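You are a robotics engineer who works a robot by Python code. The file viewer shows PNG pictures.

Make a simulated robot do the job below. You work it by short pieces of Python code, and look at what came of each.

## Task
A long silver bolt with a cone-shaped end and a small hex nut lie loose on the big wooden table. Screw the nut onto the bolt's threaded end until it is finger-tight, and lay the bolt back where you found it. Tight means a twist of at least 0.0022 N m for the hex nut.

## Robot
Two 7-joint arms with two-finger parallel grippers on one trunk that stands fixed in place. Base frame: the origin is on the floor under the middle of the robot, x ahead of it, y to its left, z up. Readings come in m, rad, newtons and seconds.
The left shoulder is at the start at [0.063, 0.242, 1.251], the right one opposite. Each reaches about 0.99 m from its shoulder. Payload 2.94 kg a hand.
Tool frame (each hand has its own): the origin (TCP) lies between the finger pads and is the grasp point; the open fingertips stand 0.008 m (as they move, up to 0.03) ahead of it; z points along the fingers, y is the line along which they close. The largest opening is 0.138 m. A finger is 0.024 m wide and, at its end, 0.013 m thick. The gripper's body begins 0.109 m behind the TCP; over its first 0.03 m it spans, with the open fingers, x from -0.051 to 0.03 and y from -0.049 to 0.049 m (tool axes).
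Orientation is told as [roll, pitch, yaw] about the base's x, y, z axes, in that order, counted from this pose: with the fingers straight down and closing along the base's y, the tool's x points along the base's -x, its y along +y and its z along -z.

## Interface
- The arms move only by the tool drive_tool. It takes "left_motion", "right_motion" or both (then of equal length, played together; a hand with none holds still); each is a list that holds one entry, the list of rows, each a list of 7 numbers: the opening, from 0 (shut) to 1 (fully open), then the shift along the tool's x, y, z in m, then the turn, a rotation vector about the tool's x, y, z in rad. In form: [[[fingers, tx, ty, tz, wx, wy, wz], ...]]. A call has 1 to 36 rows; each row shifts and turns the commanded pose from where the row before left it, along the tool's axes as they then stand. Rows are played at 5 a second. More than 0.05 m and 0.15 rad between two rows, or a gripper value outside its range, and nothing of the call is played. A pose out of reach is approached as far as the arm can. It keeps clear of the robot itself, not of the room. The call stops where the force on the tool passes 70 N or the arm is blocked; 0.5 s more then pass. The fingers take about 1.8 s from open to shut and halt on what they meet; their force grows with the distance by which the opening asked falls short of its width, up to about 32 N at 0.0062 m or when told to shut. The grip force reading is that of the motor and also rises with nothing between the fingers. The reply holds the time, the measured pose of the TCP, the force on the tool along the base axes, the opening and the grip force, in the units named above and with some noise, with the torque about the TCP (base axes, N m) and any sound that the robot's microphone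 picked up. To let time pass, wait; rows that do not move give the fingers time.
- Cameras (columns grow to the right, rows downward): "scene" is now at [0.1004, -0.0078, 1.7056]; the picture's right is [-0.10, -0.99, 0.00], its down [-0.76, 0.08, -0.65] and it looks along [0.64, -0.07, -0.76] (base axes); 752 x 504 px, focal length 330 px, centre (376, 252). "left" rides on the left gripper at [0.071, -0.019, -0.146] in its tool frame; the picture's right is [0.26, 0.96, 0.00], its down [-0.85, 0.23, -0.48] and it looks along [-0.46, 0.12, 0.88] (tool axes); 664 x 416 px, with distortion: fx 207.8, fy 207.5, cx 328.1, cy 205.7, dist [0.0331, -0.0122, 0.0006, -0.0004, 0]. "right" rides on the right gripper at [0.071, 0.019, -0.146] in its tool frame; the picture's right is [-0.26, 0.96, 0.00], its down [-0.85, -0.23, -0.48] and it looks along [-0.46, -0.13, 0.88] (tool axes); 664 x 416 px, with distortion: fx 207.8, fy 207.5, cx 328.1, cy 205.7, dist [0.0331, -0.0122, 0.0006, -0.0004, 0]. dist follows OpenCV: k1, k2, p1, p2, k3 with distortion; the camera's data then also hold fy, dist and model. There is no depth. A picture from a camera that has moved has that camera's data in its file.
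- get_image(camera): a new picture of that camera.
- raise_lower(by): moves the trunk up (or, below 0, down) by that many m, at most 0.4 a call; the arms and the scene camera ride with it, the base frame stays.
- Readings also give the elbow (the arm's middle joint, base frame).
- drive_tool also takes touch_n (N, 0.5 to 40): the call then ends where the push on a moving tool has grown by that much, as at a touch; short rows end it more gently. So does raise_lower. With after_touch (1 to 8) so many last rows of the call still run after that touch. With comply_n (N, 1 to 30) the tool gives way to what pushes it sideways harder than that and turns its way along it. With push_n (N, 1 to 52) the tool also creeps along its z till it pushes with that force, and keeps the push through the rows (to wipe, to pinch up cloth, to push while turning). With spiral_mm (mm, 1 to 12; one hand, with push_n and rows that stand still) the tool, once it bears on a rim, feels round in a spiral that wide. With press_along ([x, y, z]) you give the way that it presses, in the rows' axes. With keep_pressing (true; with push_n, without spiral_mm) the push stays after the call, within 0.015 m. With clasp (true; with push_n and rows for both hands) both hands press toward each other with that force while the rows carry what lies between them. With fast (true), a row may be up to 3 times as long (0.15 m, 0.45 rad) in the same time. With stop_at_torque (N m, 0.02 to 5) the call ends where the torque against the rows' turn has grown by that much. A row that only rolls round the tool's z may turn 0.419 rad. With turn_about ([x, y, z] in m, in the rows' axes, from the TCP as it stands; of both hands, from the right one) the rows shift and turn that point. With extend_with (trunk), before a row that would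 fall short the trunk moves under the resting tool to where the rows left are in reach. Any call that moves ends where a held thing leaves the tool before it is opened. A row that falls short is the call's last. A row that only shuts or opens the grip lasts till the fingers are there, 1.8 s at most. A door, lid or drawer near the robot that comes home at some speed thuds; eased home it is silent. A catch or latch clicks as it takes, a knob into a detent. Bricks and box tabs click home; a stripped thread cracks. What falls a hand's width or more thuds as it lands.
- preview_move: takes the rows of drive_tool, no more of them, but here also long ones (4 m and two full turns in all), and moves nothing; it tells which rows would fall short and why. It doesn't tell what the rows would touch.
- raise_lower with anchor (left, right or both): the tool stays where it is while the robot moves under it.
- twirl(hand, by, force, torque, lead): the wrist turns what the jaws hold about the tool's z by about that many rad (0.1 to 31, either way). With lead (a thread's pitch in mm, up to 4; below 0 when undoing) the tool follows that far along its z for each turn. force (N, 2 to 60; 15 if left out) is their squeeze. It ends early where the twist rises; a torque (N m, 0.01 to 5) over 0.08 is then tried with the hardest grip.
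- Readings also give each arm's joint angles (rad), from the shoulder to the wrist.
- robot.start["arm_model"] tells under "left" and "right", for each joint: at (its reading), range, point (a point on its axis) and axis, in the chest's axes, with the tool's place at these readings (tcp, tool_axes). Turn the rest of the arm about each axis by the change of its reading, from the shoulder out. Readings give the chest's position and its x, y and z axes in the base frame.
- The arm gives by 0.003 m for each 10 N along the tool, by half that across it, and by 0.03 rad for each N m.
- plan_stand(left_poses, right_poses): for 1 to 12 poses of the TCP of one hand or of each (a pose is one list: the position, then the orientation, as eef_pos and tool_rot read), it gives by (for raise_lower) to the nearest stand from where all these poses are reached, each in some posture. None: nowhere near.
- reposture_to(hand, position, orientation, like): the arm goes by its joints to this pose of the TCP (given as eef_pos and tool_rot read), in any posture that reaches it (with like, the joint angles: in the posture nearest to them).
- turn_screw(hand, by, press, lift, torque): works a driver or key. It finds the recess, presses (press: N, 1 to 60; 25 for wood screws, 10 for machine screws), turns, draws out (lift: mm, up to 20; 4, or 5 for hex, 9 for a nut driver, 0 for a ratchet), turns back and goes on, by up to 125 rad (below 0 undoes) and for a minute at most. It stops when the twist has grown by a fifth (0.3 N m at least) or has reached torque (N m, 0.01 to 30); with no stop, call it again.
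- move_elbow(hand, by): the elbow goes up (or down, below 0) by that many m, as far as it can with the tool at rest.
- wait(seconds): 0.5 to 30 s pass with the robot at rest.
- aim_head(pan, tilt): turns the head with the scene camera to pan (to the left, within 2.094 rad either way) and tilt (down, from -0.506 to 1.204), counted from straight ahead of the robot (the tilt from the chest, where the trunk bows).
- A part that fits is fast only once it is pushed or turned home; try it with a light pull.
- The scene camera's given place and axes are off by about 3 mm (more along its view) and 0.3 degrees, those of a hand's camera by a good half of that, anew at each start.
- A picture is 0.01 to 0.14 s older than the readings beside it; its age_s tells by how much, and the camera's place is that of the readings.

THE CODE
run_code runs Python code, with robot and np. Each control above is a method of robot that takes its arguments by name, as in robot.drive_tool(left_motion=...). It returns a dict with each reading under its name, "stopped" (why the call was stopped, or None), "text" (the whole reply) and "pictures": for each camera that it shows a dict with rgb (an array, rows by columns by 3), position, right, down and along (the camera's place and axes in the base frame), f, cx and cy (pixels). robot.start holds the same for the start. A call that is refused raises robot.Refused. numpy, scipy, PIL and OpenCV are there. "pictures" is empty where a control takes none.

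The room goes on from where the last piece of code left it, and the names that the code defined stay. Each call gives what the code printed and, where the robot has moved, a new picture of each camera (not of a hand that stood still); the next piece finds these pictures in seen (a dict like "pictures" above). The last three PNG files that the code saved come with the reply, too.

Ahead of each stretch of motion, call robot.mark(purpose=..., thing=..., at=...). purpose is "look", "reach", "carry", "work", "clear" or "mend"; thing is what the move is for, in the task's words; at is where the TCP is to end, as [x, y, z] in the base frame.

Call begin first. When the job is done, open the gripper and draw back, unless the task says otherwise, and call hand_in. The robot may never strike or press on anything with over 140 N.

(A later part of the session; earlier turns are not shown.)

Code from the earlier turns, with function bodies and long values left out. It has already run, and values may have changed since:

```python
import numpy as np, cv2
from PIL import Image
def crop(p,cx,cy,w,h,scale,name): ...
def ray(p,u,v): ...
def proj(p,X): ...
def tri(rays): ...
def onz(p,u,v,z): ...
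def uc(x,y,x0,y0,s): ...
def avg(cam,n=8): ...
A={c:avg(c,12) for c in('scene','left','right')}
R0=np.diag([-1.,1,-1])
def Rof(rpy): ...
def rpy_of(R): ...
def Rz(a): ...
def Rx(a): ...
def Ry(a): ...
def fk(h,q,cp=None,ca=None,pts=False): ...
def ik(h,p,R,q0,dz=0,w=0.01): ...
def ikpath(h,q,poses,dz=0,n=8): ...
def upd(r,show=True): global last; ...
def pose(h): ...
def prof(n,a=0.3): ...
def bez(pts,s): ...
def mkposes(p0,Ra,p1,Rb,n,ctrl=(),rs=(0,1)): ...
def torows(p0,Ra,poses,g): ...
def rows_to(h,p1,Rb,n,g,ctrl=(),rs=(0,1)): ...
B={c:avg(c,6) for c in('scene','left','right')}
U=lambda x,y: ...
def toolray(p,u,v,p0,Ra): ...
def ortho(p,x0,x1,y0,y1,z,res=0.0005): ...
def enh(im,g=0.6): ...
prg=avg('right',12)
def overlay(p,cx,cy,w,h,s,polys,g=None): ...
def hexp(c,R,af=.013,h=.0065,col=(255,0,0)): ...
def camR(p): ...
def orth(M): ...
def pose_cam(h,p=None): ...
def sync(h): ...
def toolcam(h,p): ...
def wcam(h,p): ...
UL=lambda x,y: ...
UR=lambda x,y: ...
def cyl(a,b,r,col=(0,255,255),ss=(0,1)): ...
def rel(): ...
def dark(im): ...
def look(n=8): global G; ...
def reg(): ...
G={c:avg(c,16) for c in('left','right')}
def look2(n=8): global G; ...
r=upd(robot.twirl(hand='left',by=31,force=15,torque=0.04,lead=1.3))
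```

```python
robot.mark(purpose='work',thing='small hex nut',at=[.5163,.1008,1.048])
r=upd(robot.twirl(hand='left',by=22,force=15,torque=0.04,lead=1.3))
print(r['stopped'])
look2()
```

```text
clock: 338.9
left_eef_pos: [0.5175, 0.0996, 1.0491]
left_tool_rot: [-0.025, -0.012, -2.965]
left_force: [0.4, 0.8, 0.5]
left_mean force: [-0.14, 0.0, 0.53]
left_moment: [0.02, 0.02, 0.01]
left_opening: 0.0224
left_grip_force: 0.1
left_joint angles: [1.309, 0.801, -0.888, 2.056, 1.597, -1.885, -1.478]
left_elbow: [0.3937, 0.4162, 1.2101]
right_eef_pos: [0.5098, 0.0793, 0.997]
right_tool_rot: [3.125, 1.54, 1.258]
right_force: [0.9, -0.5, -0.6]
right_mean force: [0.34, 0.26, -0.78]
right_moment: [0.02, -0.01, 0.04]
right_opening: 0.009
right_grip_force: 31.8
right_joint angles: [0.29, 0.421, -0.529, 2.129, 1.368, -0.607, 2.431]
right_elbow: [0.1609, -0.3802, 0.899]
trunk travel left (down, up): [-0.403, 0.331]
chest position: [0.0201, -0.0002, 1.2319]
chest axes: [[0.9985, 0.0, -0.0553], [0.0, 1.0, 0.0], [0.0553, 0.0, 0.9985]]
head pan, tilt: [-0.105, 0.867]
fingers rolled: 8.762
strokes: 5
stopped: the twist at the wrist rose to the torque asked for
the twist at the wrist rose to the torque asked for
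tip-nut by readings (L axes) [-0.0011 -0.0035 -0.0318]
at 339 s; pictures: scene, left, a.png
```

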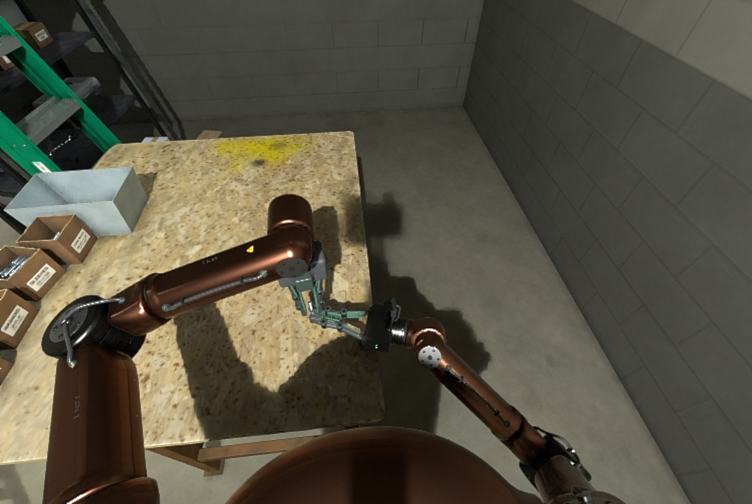

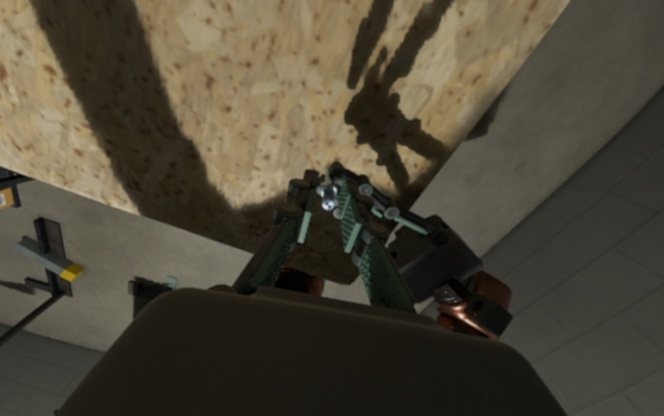

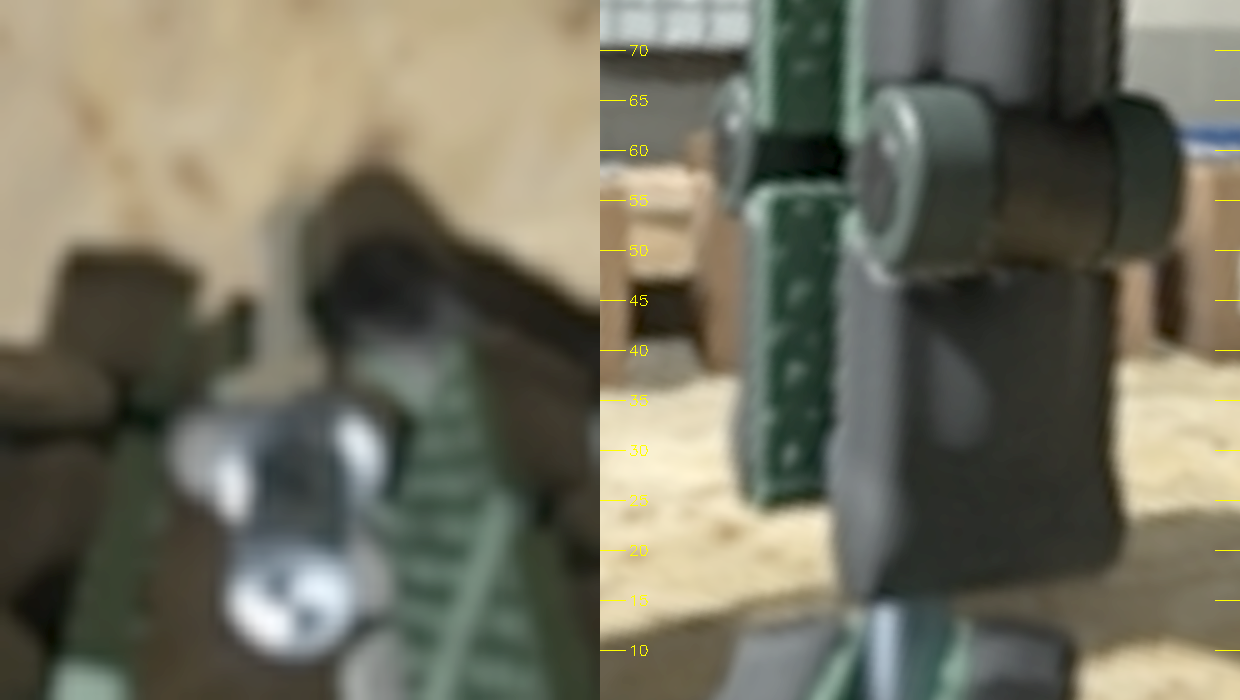

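```python
pL,RL=pose('left')
robot.mark(purpose='clear',thing='small hex nut',at=[.56,.35,1.15])
rows=rows_to('left',pL+[0,0,.052],None,6,np.linspace(0.2,0.3,6))
r=upd(robot.drive_tool(left_motion=[rows]))
look2()
crop(G['right'],320,150,110,110,8,'b.png')
```

```text
left max step 0.011 m 0.000 rad
clock: 340.9
left_eef_pos: [0.5158, 0.0991, 1.1028]
left_tool_rot: [-0.027, -0.01, -2.967]
left_force: [-0.9, 0.4, 1.1]
left_moment: [0.01, 0.03, 0.0]
left_opening: 0.0416
left_grip_force: 0.1
left_joint angles: [1.529, 0.894, -1.011, 2.025, 1.775, -1.787, -1.487]
left_elbow: [0.3893, 0.421, 1.288]
right_eef_pos: [0.5099, 0.0792, 0.9968]
right_tool_rot: [3.118, 1.54, 1.251]
right_force: [0.2, -0.2, 0.3]
right_moment: [0.0, 0.01, 0.02]
right_opening: 0.009
right_grip_force: 32.2
right_joint angles: [0.291, 0.421, -0.529, 2.131, 1.363, -0.609, 2.436]
right_elbow: [0.1629, -0.3796, 0.8953]
left joints allow a turn about the tool's z of: [1.396, -4.538]
trunk travel left (down, up): [-0.403, 0.331]
chest position: [0.021, -0.001, 1.2297]
chest axes: [[0.9984, 0.0, -0.056], [0.0, 1.0, 0.0], [0.056, 0.0, 0.9984]]
head pan, tilt: [-0.105, 0.867]
tip-nut by readings (L axes) [ 0.0012 -0.0021  0.0221]
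b.png origin 265 95 scale 8
at 341 s; pictures: scene, left, a.png, b.png
```

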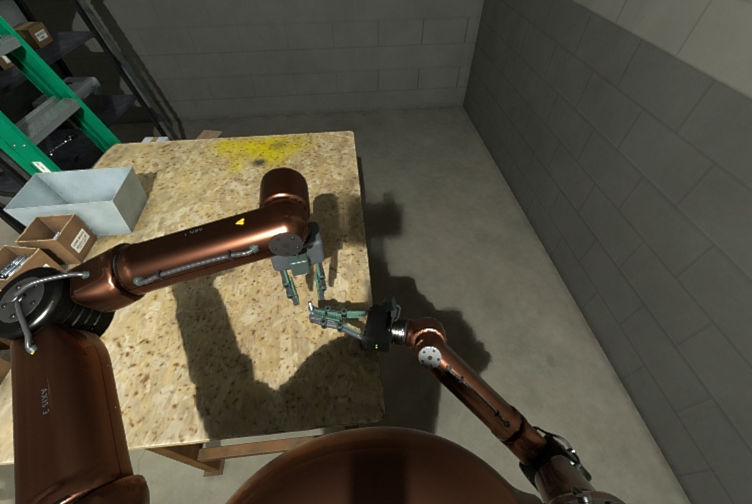

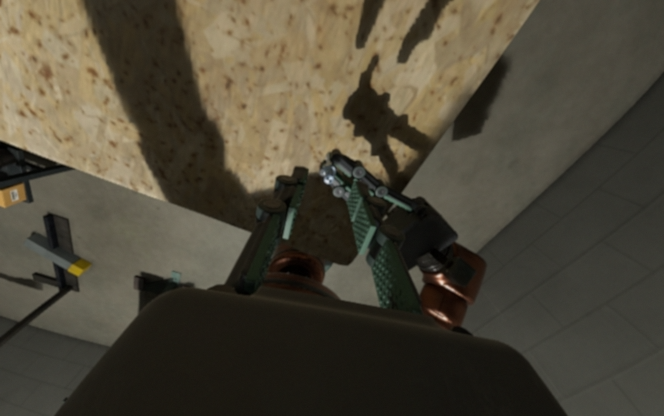

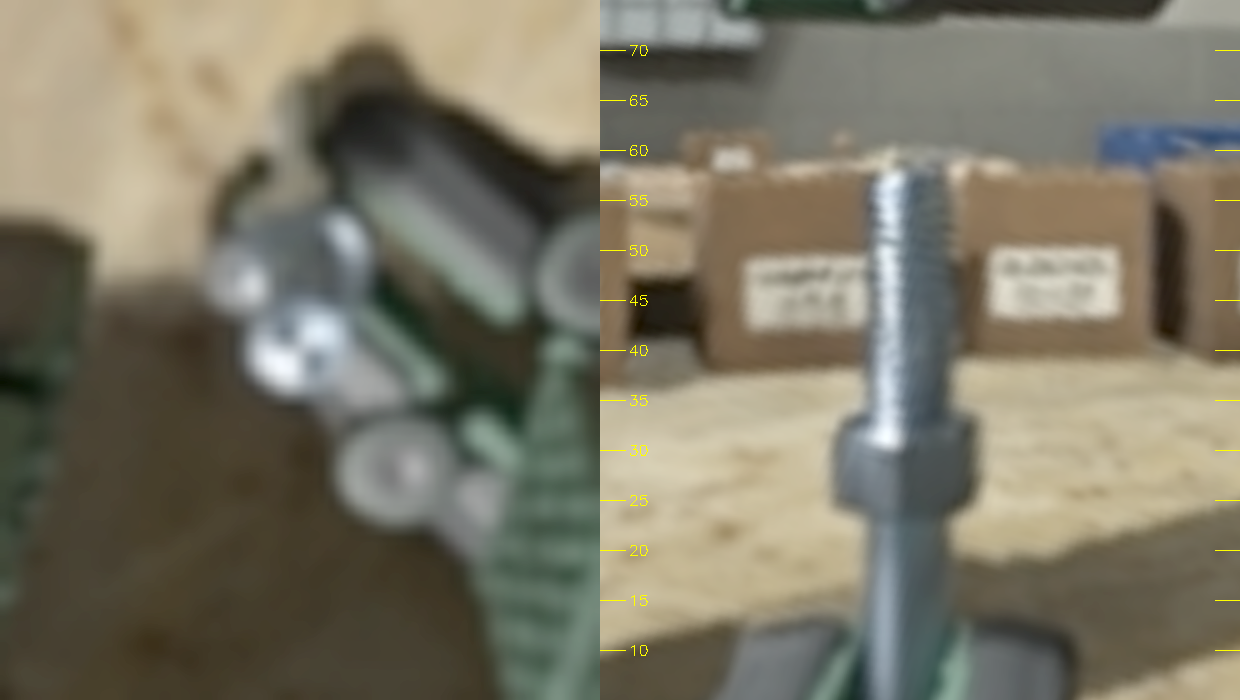

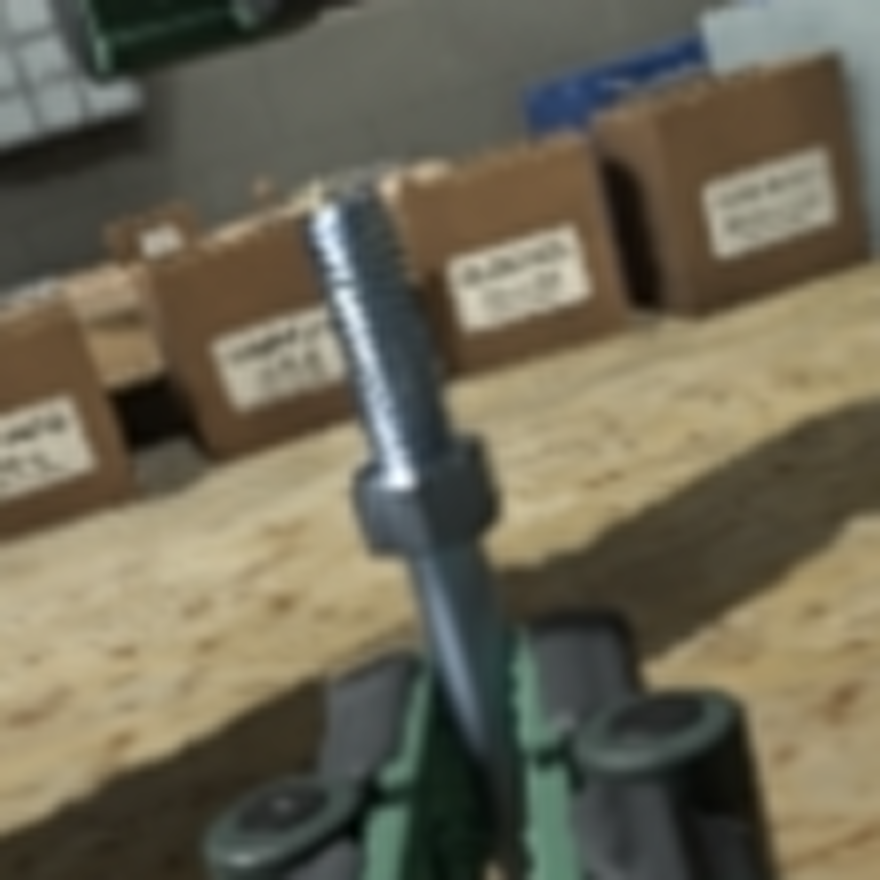

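```python
Rp=Rz(-1.482)@R0@Ry(0.025)
rl=rows_to('left',[.56,.36,1.15],None,13,np.linspace(0.32,0.6,13),ctrl=[[.52,.16,1.15]])
rr=[[0,0,0,0,0,0,0]]*3+rows_to('right',[.5485,.1241,.953],Rp,18,0,ctrl=[[.548,.124,1.0]],rs=(0,.94))
rl=rl+[[0.6,0,0,0,0,0,0]]*(len(rr)-len(rl))
pv=robot.preview_move(right_motion=[rr],left_motion=[rl]);print(pv['text'])
if 'every row' in pv['text']:
    robot.mark(purpose='carry',thing='long silver bolt',at=[.548,.124,.941])
    r=upd(robot.drive_tool(right_motion=[rr],left_motion=[rl]))
    pr=avg('right',6)
    Image.fromarray(np.hstack([overlay(p_,328,165,110,130,6,[]) for p_ in(prg,pr)])).save('a.png')
```

```text
left max step 0.034 m 0.000 rad
right max step 0.007 m 0.122 rad
every row is in reach
clock: 346.1
left_eef_pos: [0.5588, 0.3601, 1.148]
left_tool_rot: [-0.022, -0.01, -2.967]
left_force: [-0.2, 0.1, 0.2]
left_moment: [-0.02, 0.02, -0.02]
left_opening: 0.082
left_grip_force: 0.1
left_joint angles: [1.464, 1.377, -1.012, 1.864, 1.831, -1.796, -2.108]
left_elbow: [0.2668, 0.5489, 1.327]
right_eef_pos: [0.5485, 0.1256, 0.9531]
right_tool_rot: [0.0, 0.024, -1.48]
right_force: [0.9, -0.2, -1.0]
right_moment: [0.01, 0.03, 0.01]
right_opening: 0.009
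right_grip_force: 31.9
right_joint angles: [1.325, 0.209, -1.019, 1.538, 1.241, -1.789, 2.951]
right_elbow: [0.4195, -0.2067, 1.1371]
left joints allow a turn about the tool's z of: [0.873, -5.061]
right joints allow a turn about the tool's z of: [0.175, -5.934]
trunk travel left (down, up): [-0.403, 0.331]
chest position: [0.0211, -0.0005, 1.2321]
chest axes: [[0.9985, 0.0, -0.0551], [0.0, 1.0, -0.0004], [0.0551, 0.0004, 0.9985]]
head pan, tilt: [-0.105, 0.867]
at 346 s; pictures: scene, right, left, a.png
```

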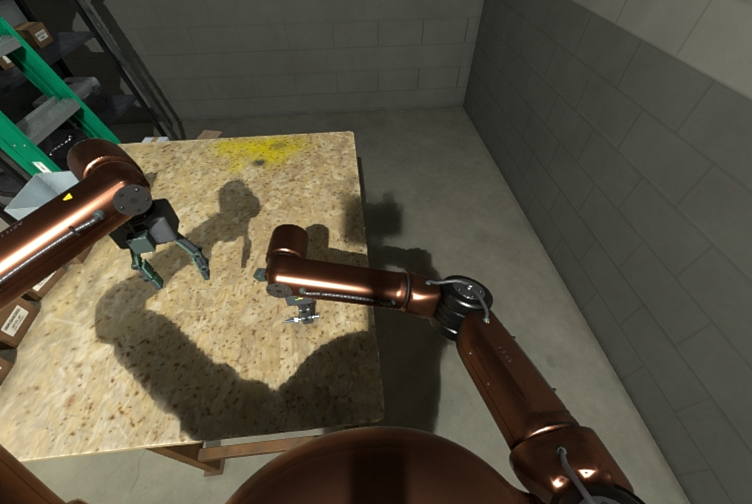

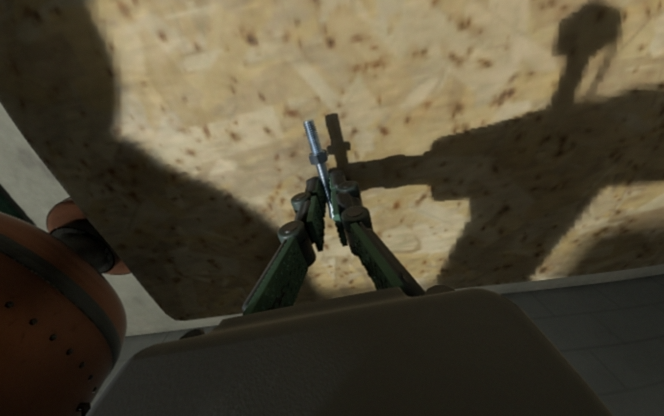

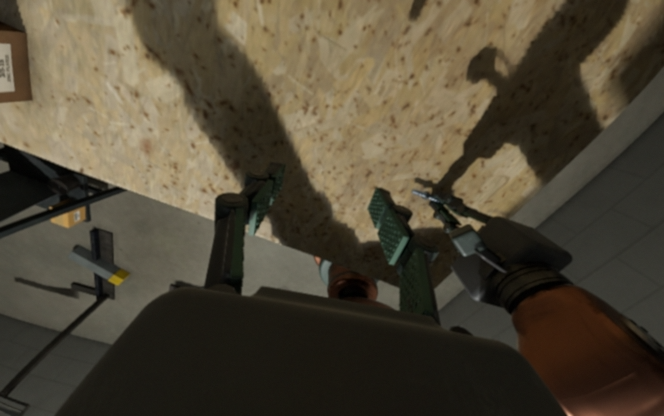

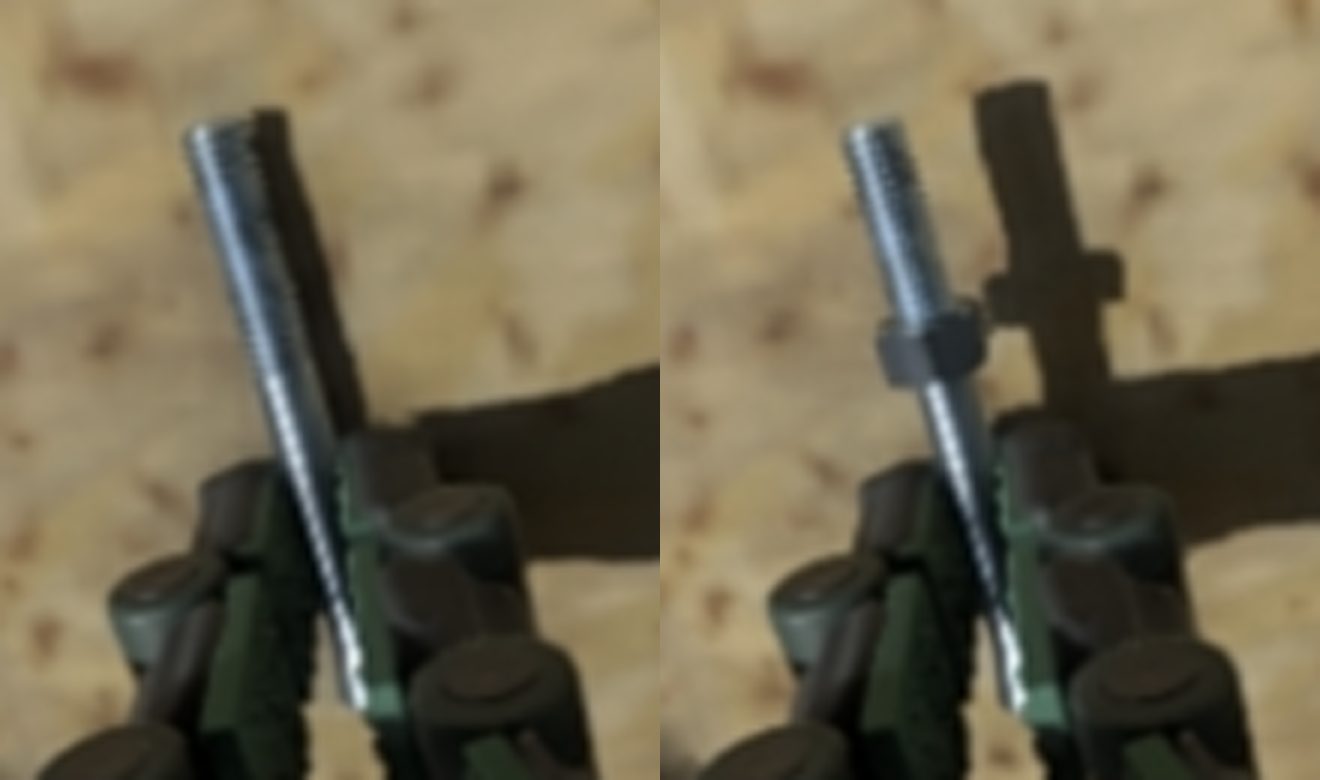

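```python
pR,RR=pose('right')
steps=[[0,-.0006,-.003],[0,-.0006,-.003],[0,0,-.0025],[0,0,-.0015]]+[[0,0,-.0008]]*9
rows=[[0,*map(float,RR.T@s_),0,0,0] for s_ in steps]
r=upd(robot.drive_tool(right_motion=[rows],touch_n=2.5))
pr=avg('right',6)
Image.fromarray(np.hstack([overlay(p_,328,165,110,130,6,[]) for p_ in(prg,pr)])).save('a.png')
```

```text
clock: 349.1
left_eef_pos: [0.5581, 0.3601, 1.1467]
left_tool_rot: [-0.022, -0.01, -2.967]
left_force: [0.4, -0.1, -0.3]
left_moment: [0.04, 0.02, 0.0]
left_opening: 0.082
left_grip_force: 0.0
left_joint angles: [1.466, 1.375, -1.012, 1.864, 1.831, -1.798, -2.108]
left_elbow: [0.2668, 0.5489, 1.327]
right_eef_pos: [0.5484, 0.1246, 0.94]
right_tool_rot: [0.0, 0.026, -1.48]
right_force: [-0.2, 0.7, 1.0]
right_moment: [0.04, 0.05, -0.03]
right_opening: 0.009
right_grip_force: 31.9
right_joint angles: [1.306, 0.209, -1.031, 1.536, 1.223, -1.773, 2.944]
right_elbow: [0.4173, -0.2106, 1.131]
right joints allow a turn about the tool's z of: [0.175, -5.934]
trunk travel left (down, up): [-0.403, 0.331]
chest position: [0.0209, -0.0006, 1.2321]
chest axes: [[0.9985, 0.0, -0.0549], [0.0, 1.0, -0.0003], [0.0549, 0.0003, 0.9985]]
head pan, tilt: [-0.105, 0.867]
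stopped in row 13 (right hand): the force on the tool changed by as much as was asked; the commanded pose now lies on the row's line, as far along as the tool got
at 349 s; pictures: scene, right, a.png
```

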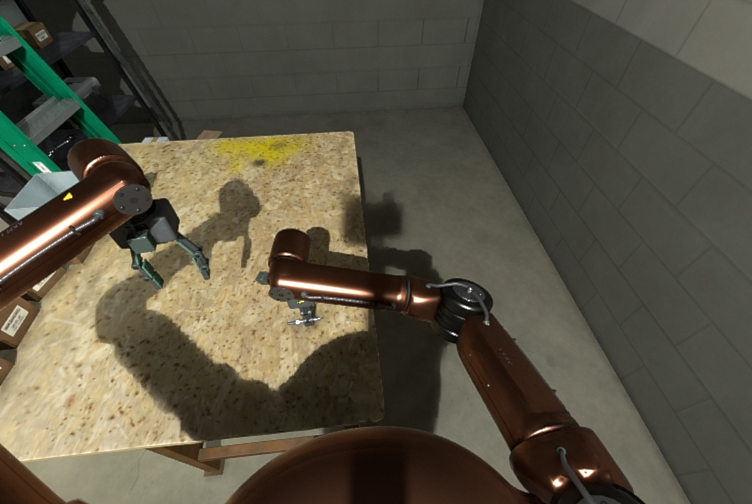

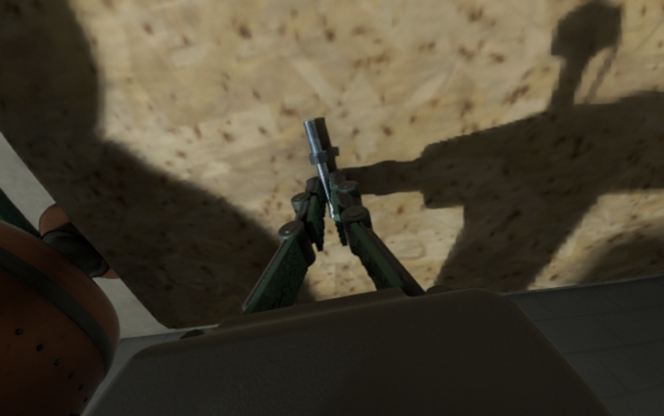

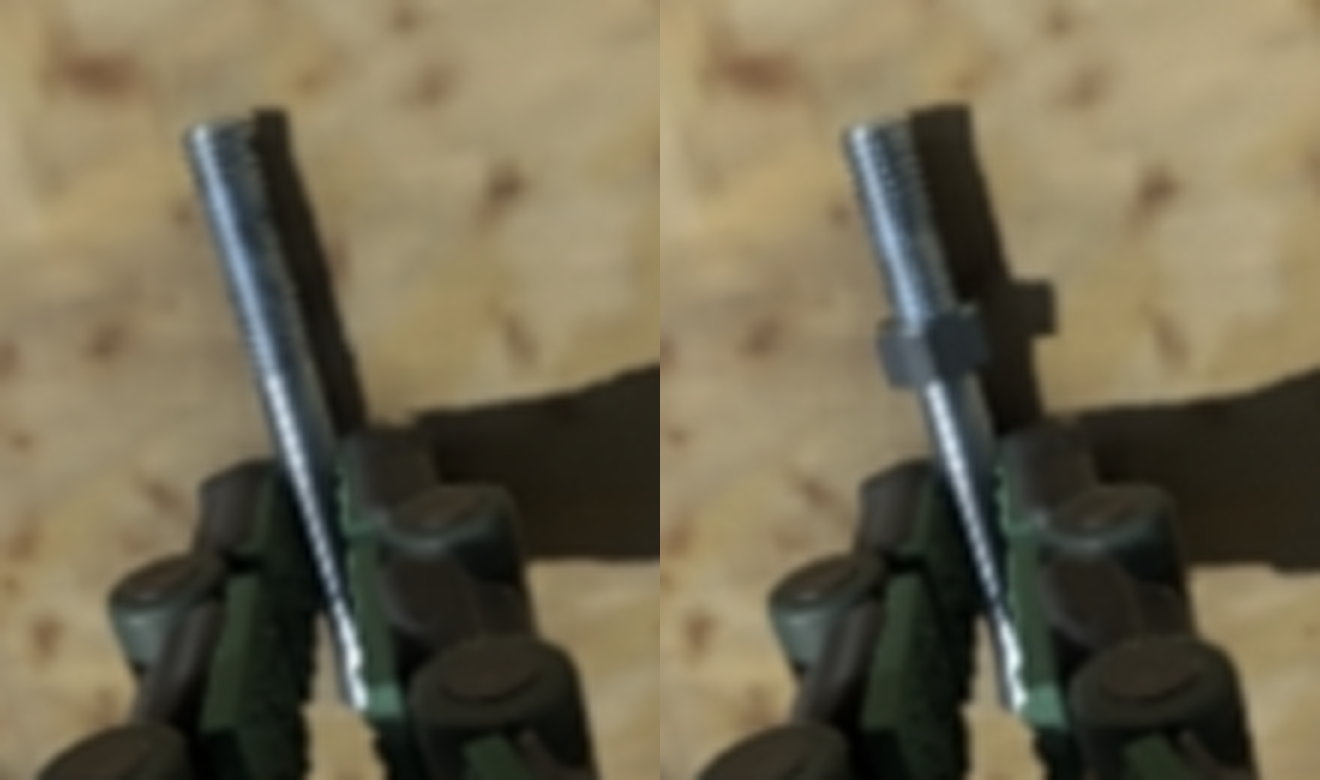

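```python
robot.mark(purpose='clear',thing='long silver bolt',at=[.58,0.0,1.06])
pR,RR=pose('right')
rows=[[.11,0,0,0,0,0,0],[.16,0,0,0,0,0,0],[.22,0,0,-.001,0,0,0]]+rows_to('right',[.58,0.0,1.06],Rz(-1.2)@R0,10,np.linspace(.26,.6,10),ctrl=[pR+[0,0,.11]])
r=upd(robot.drive_tool(right_motion=[rows]))
Z={c:avg(c,6) for c in('scene','right')}
Image.fromarray(np.hstack([overlay(p_,308,303,70,70,9,[]) for p_ in(A['scene'],Z['scene'])])).save('a.png')
Image.fromarray(np.vstack([ortho(p_,.52,.58,.07,.21,.914,0.00015) for p_ in(B['right'],Z['right'])])).save('b.png')
```

```text
right max step 0.026 m 0.036 rad
clock: 352.7
left_eef_pos: [0.5581, 0.36, 1.147]
left_tool_rot: [-0.022, -0.01, -2.967]
left_force: [-0.2, -0.2, 0.2]
left_moment: [0.04, 0.02, -0.01]
left_opening: 0.082
left_grip_force: 0.0
left_joint angles: [1.468, 1.377, -1.011, 1.862, 1.833, -1.799, -2.108]
left_elbow: [0.2692, 0.5466, 1.3255]
right_eef_pos: [0.5768, -0.0002, 1.0624]
right_tool_rot: [-0.004, 0.002, -1.203]
right_force: [-0.3, 0.1, 1.3]
right_moment: [0.01, 0.01, 0.05]
right_opening: 0.0823
right_grip_force: 0.1
right_joint angles: [1.562, 0.613, -1.11, 1.712, 1.625, -1.719, 2.62]
right_elbow: [0.4284, -0.3228, 1.267]
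right joints allow a turn about the tool's z of: [0.349, -5.585]
trunk travel left (down, up): [-0.403, 0.331]
chest position: [0.0207, 0.0002, 1.2308]
chest axes: [[0.9985, 0.0, -0.0554], [0.0, 1.0, -0.0001], [0.0554, 0.0001, 0.9985]]
head pan, tilt: [-0.105, 0.867]
at 353 s; pictures: scene, right, a.png, b.png
```

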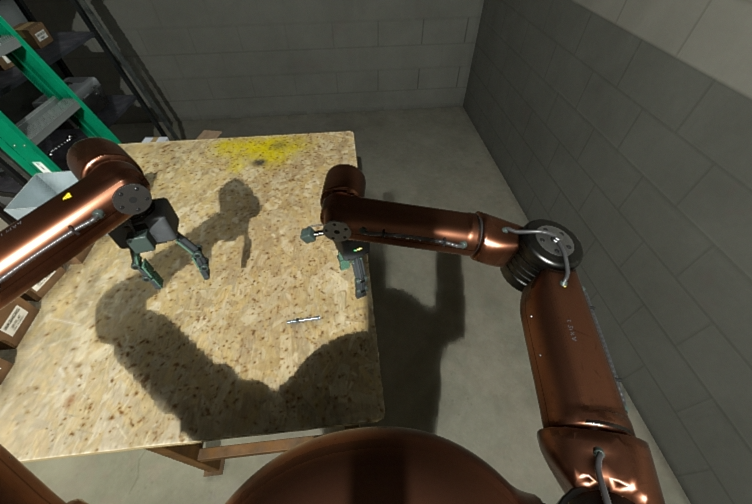

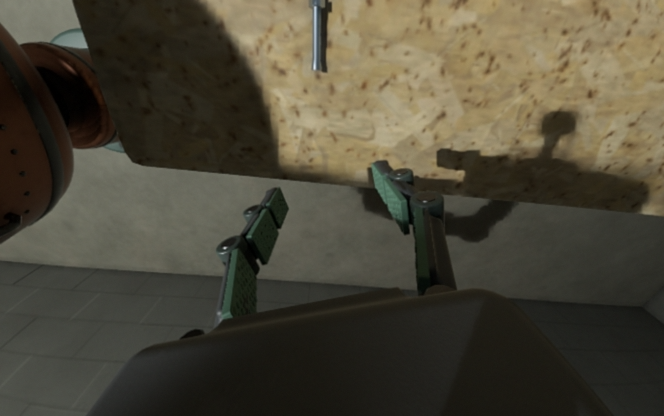

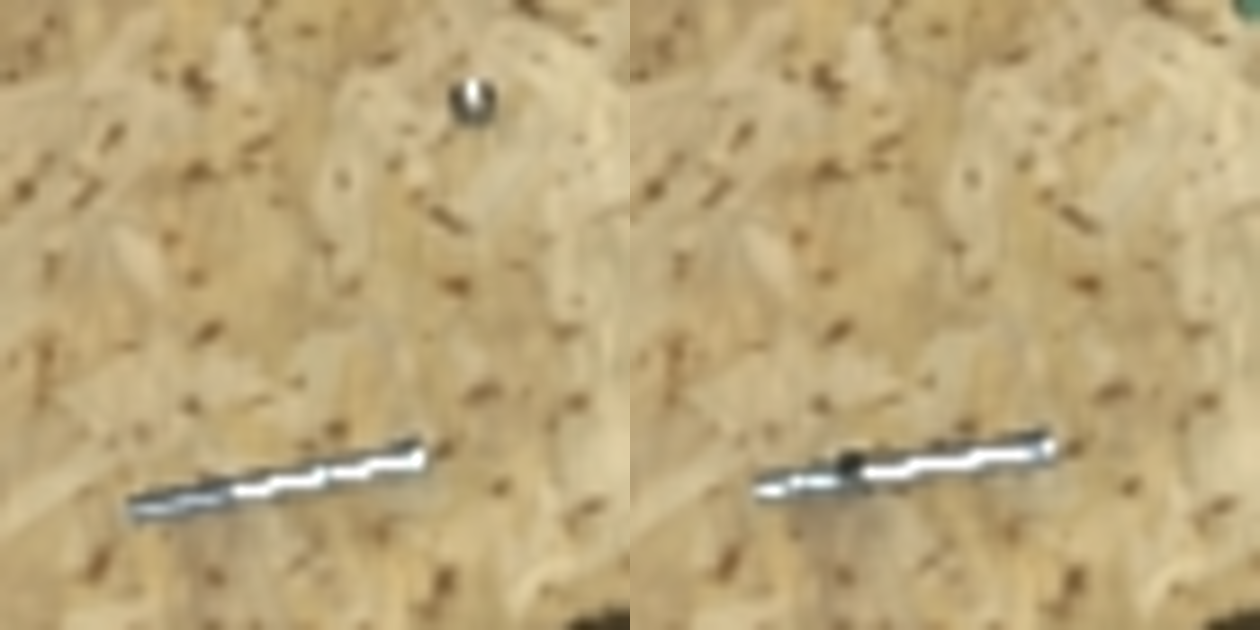

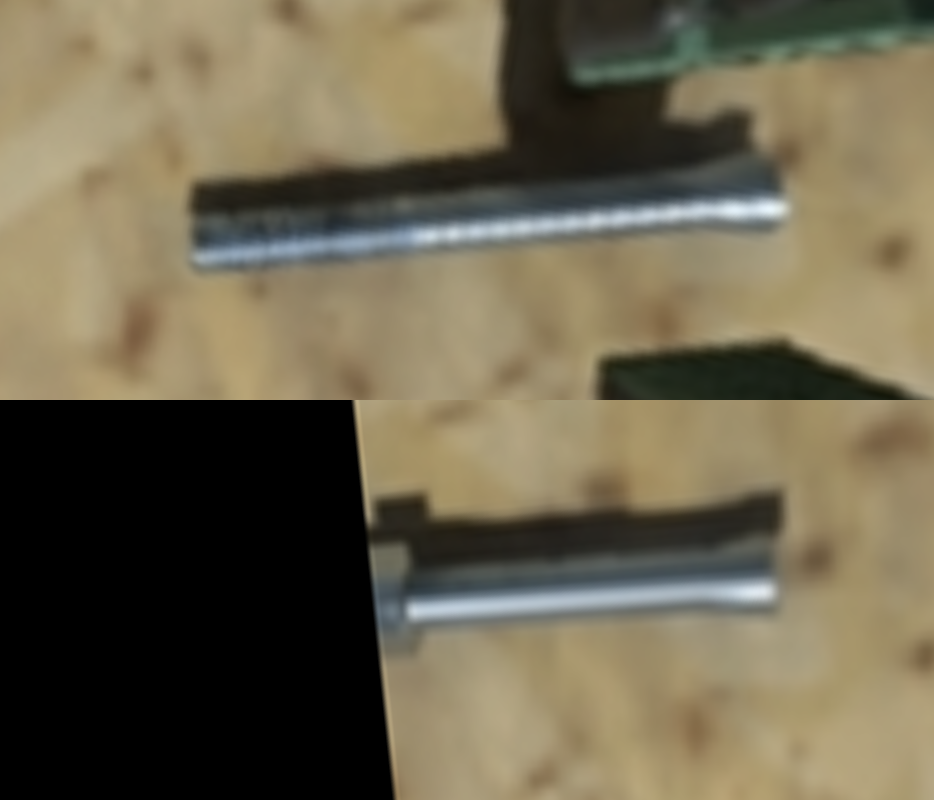

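Request:
hand_in()

```text
Handed in.
```

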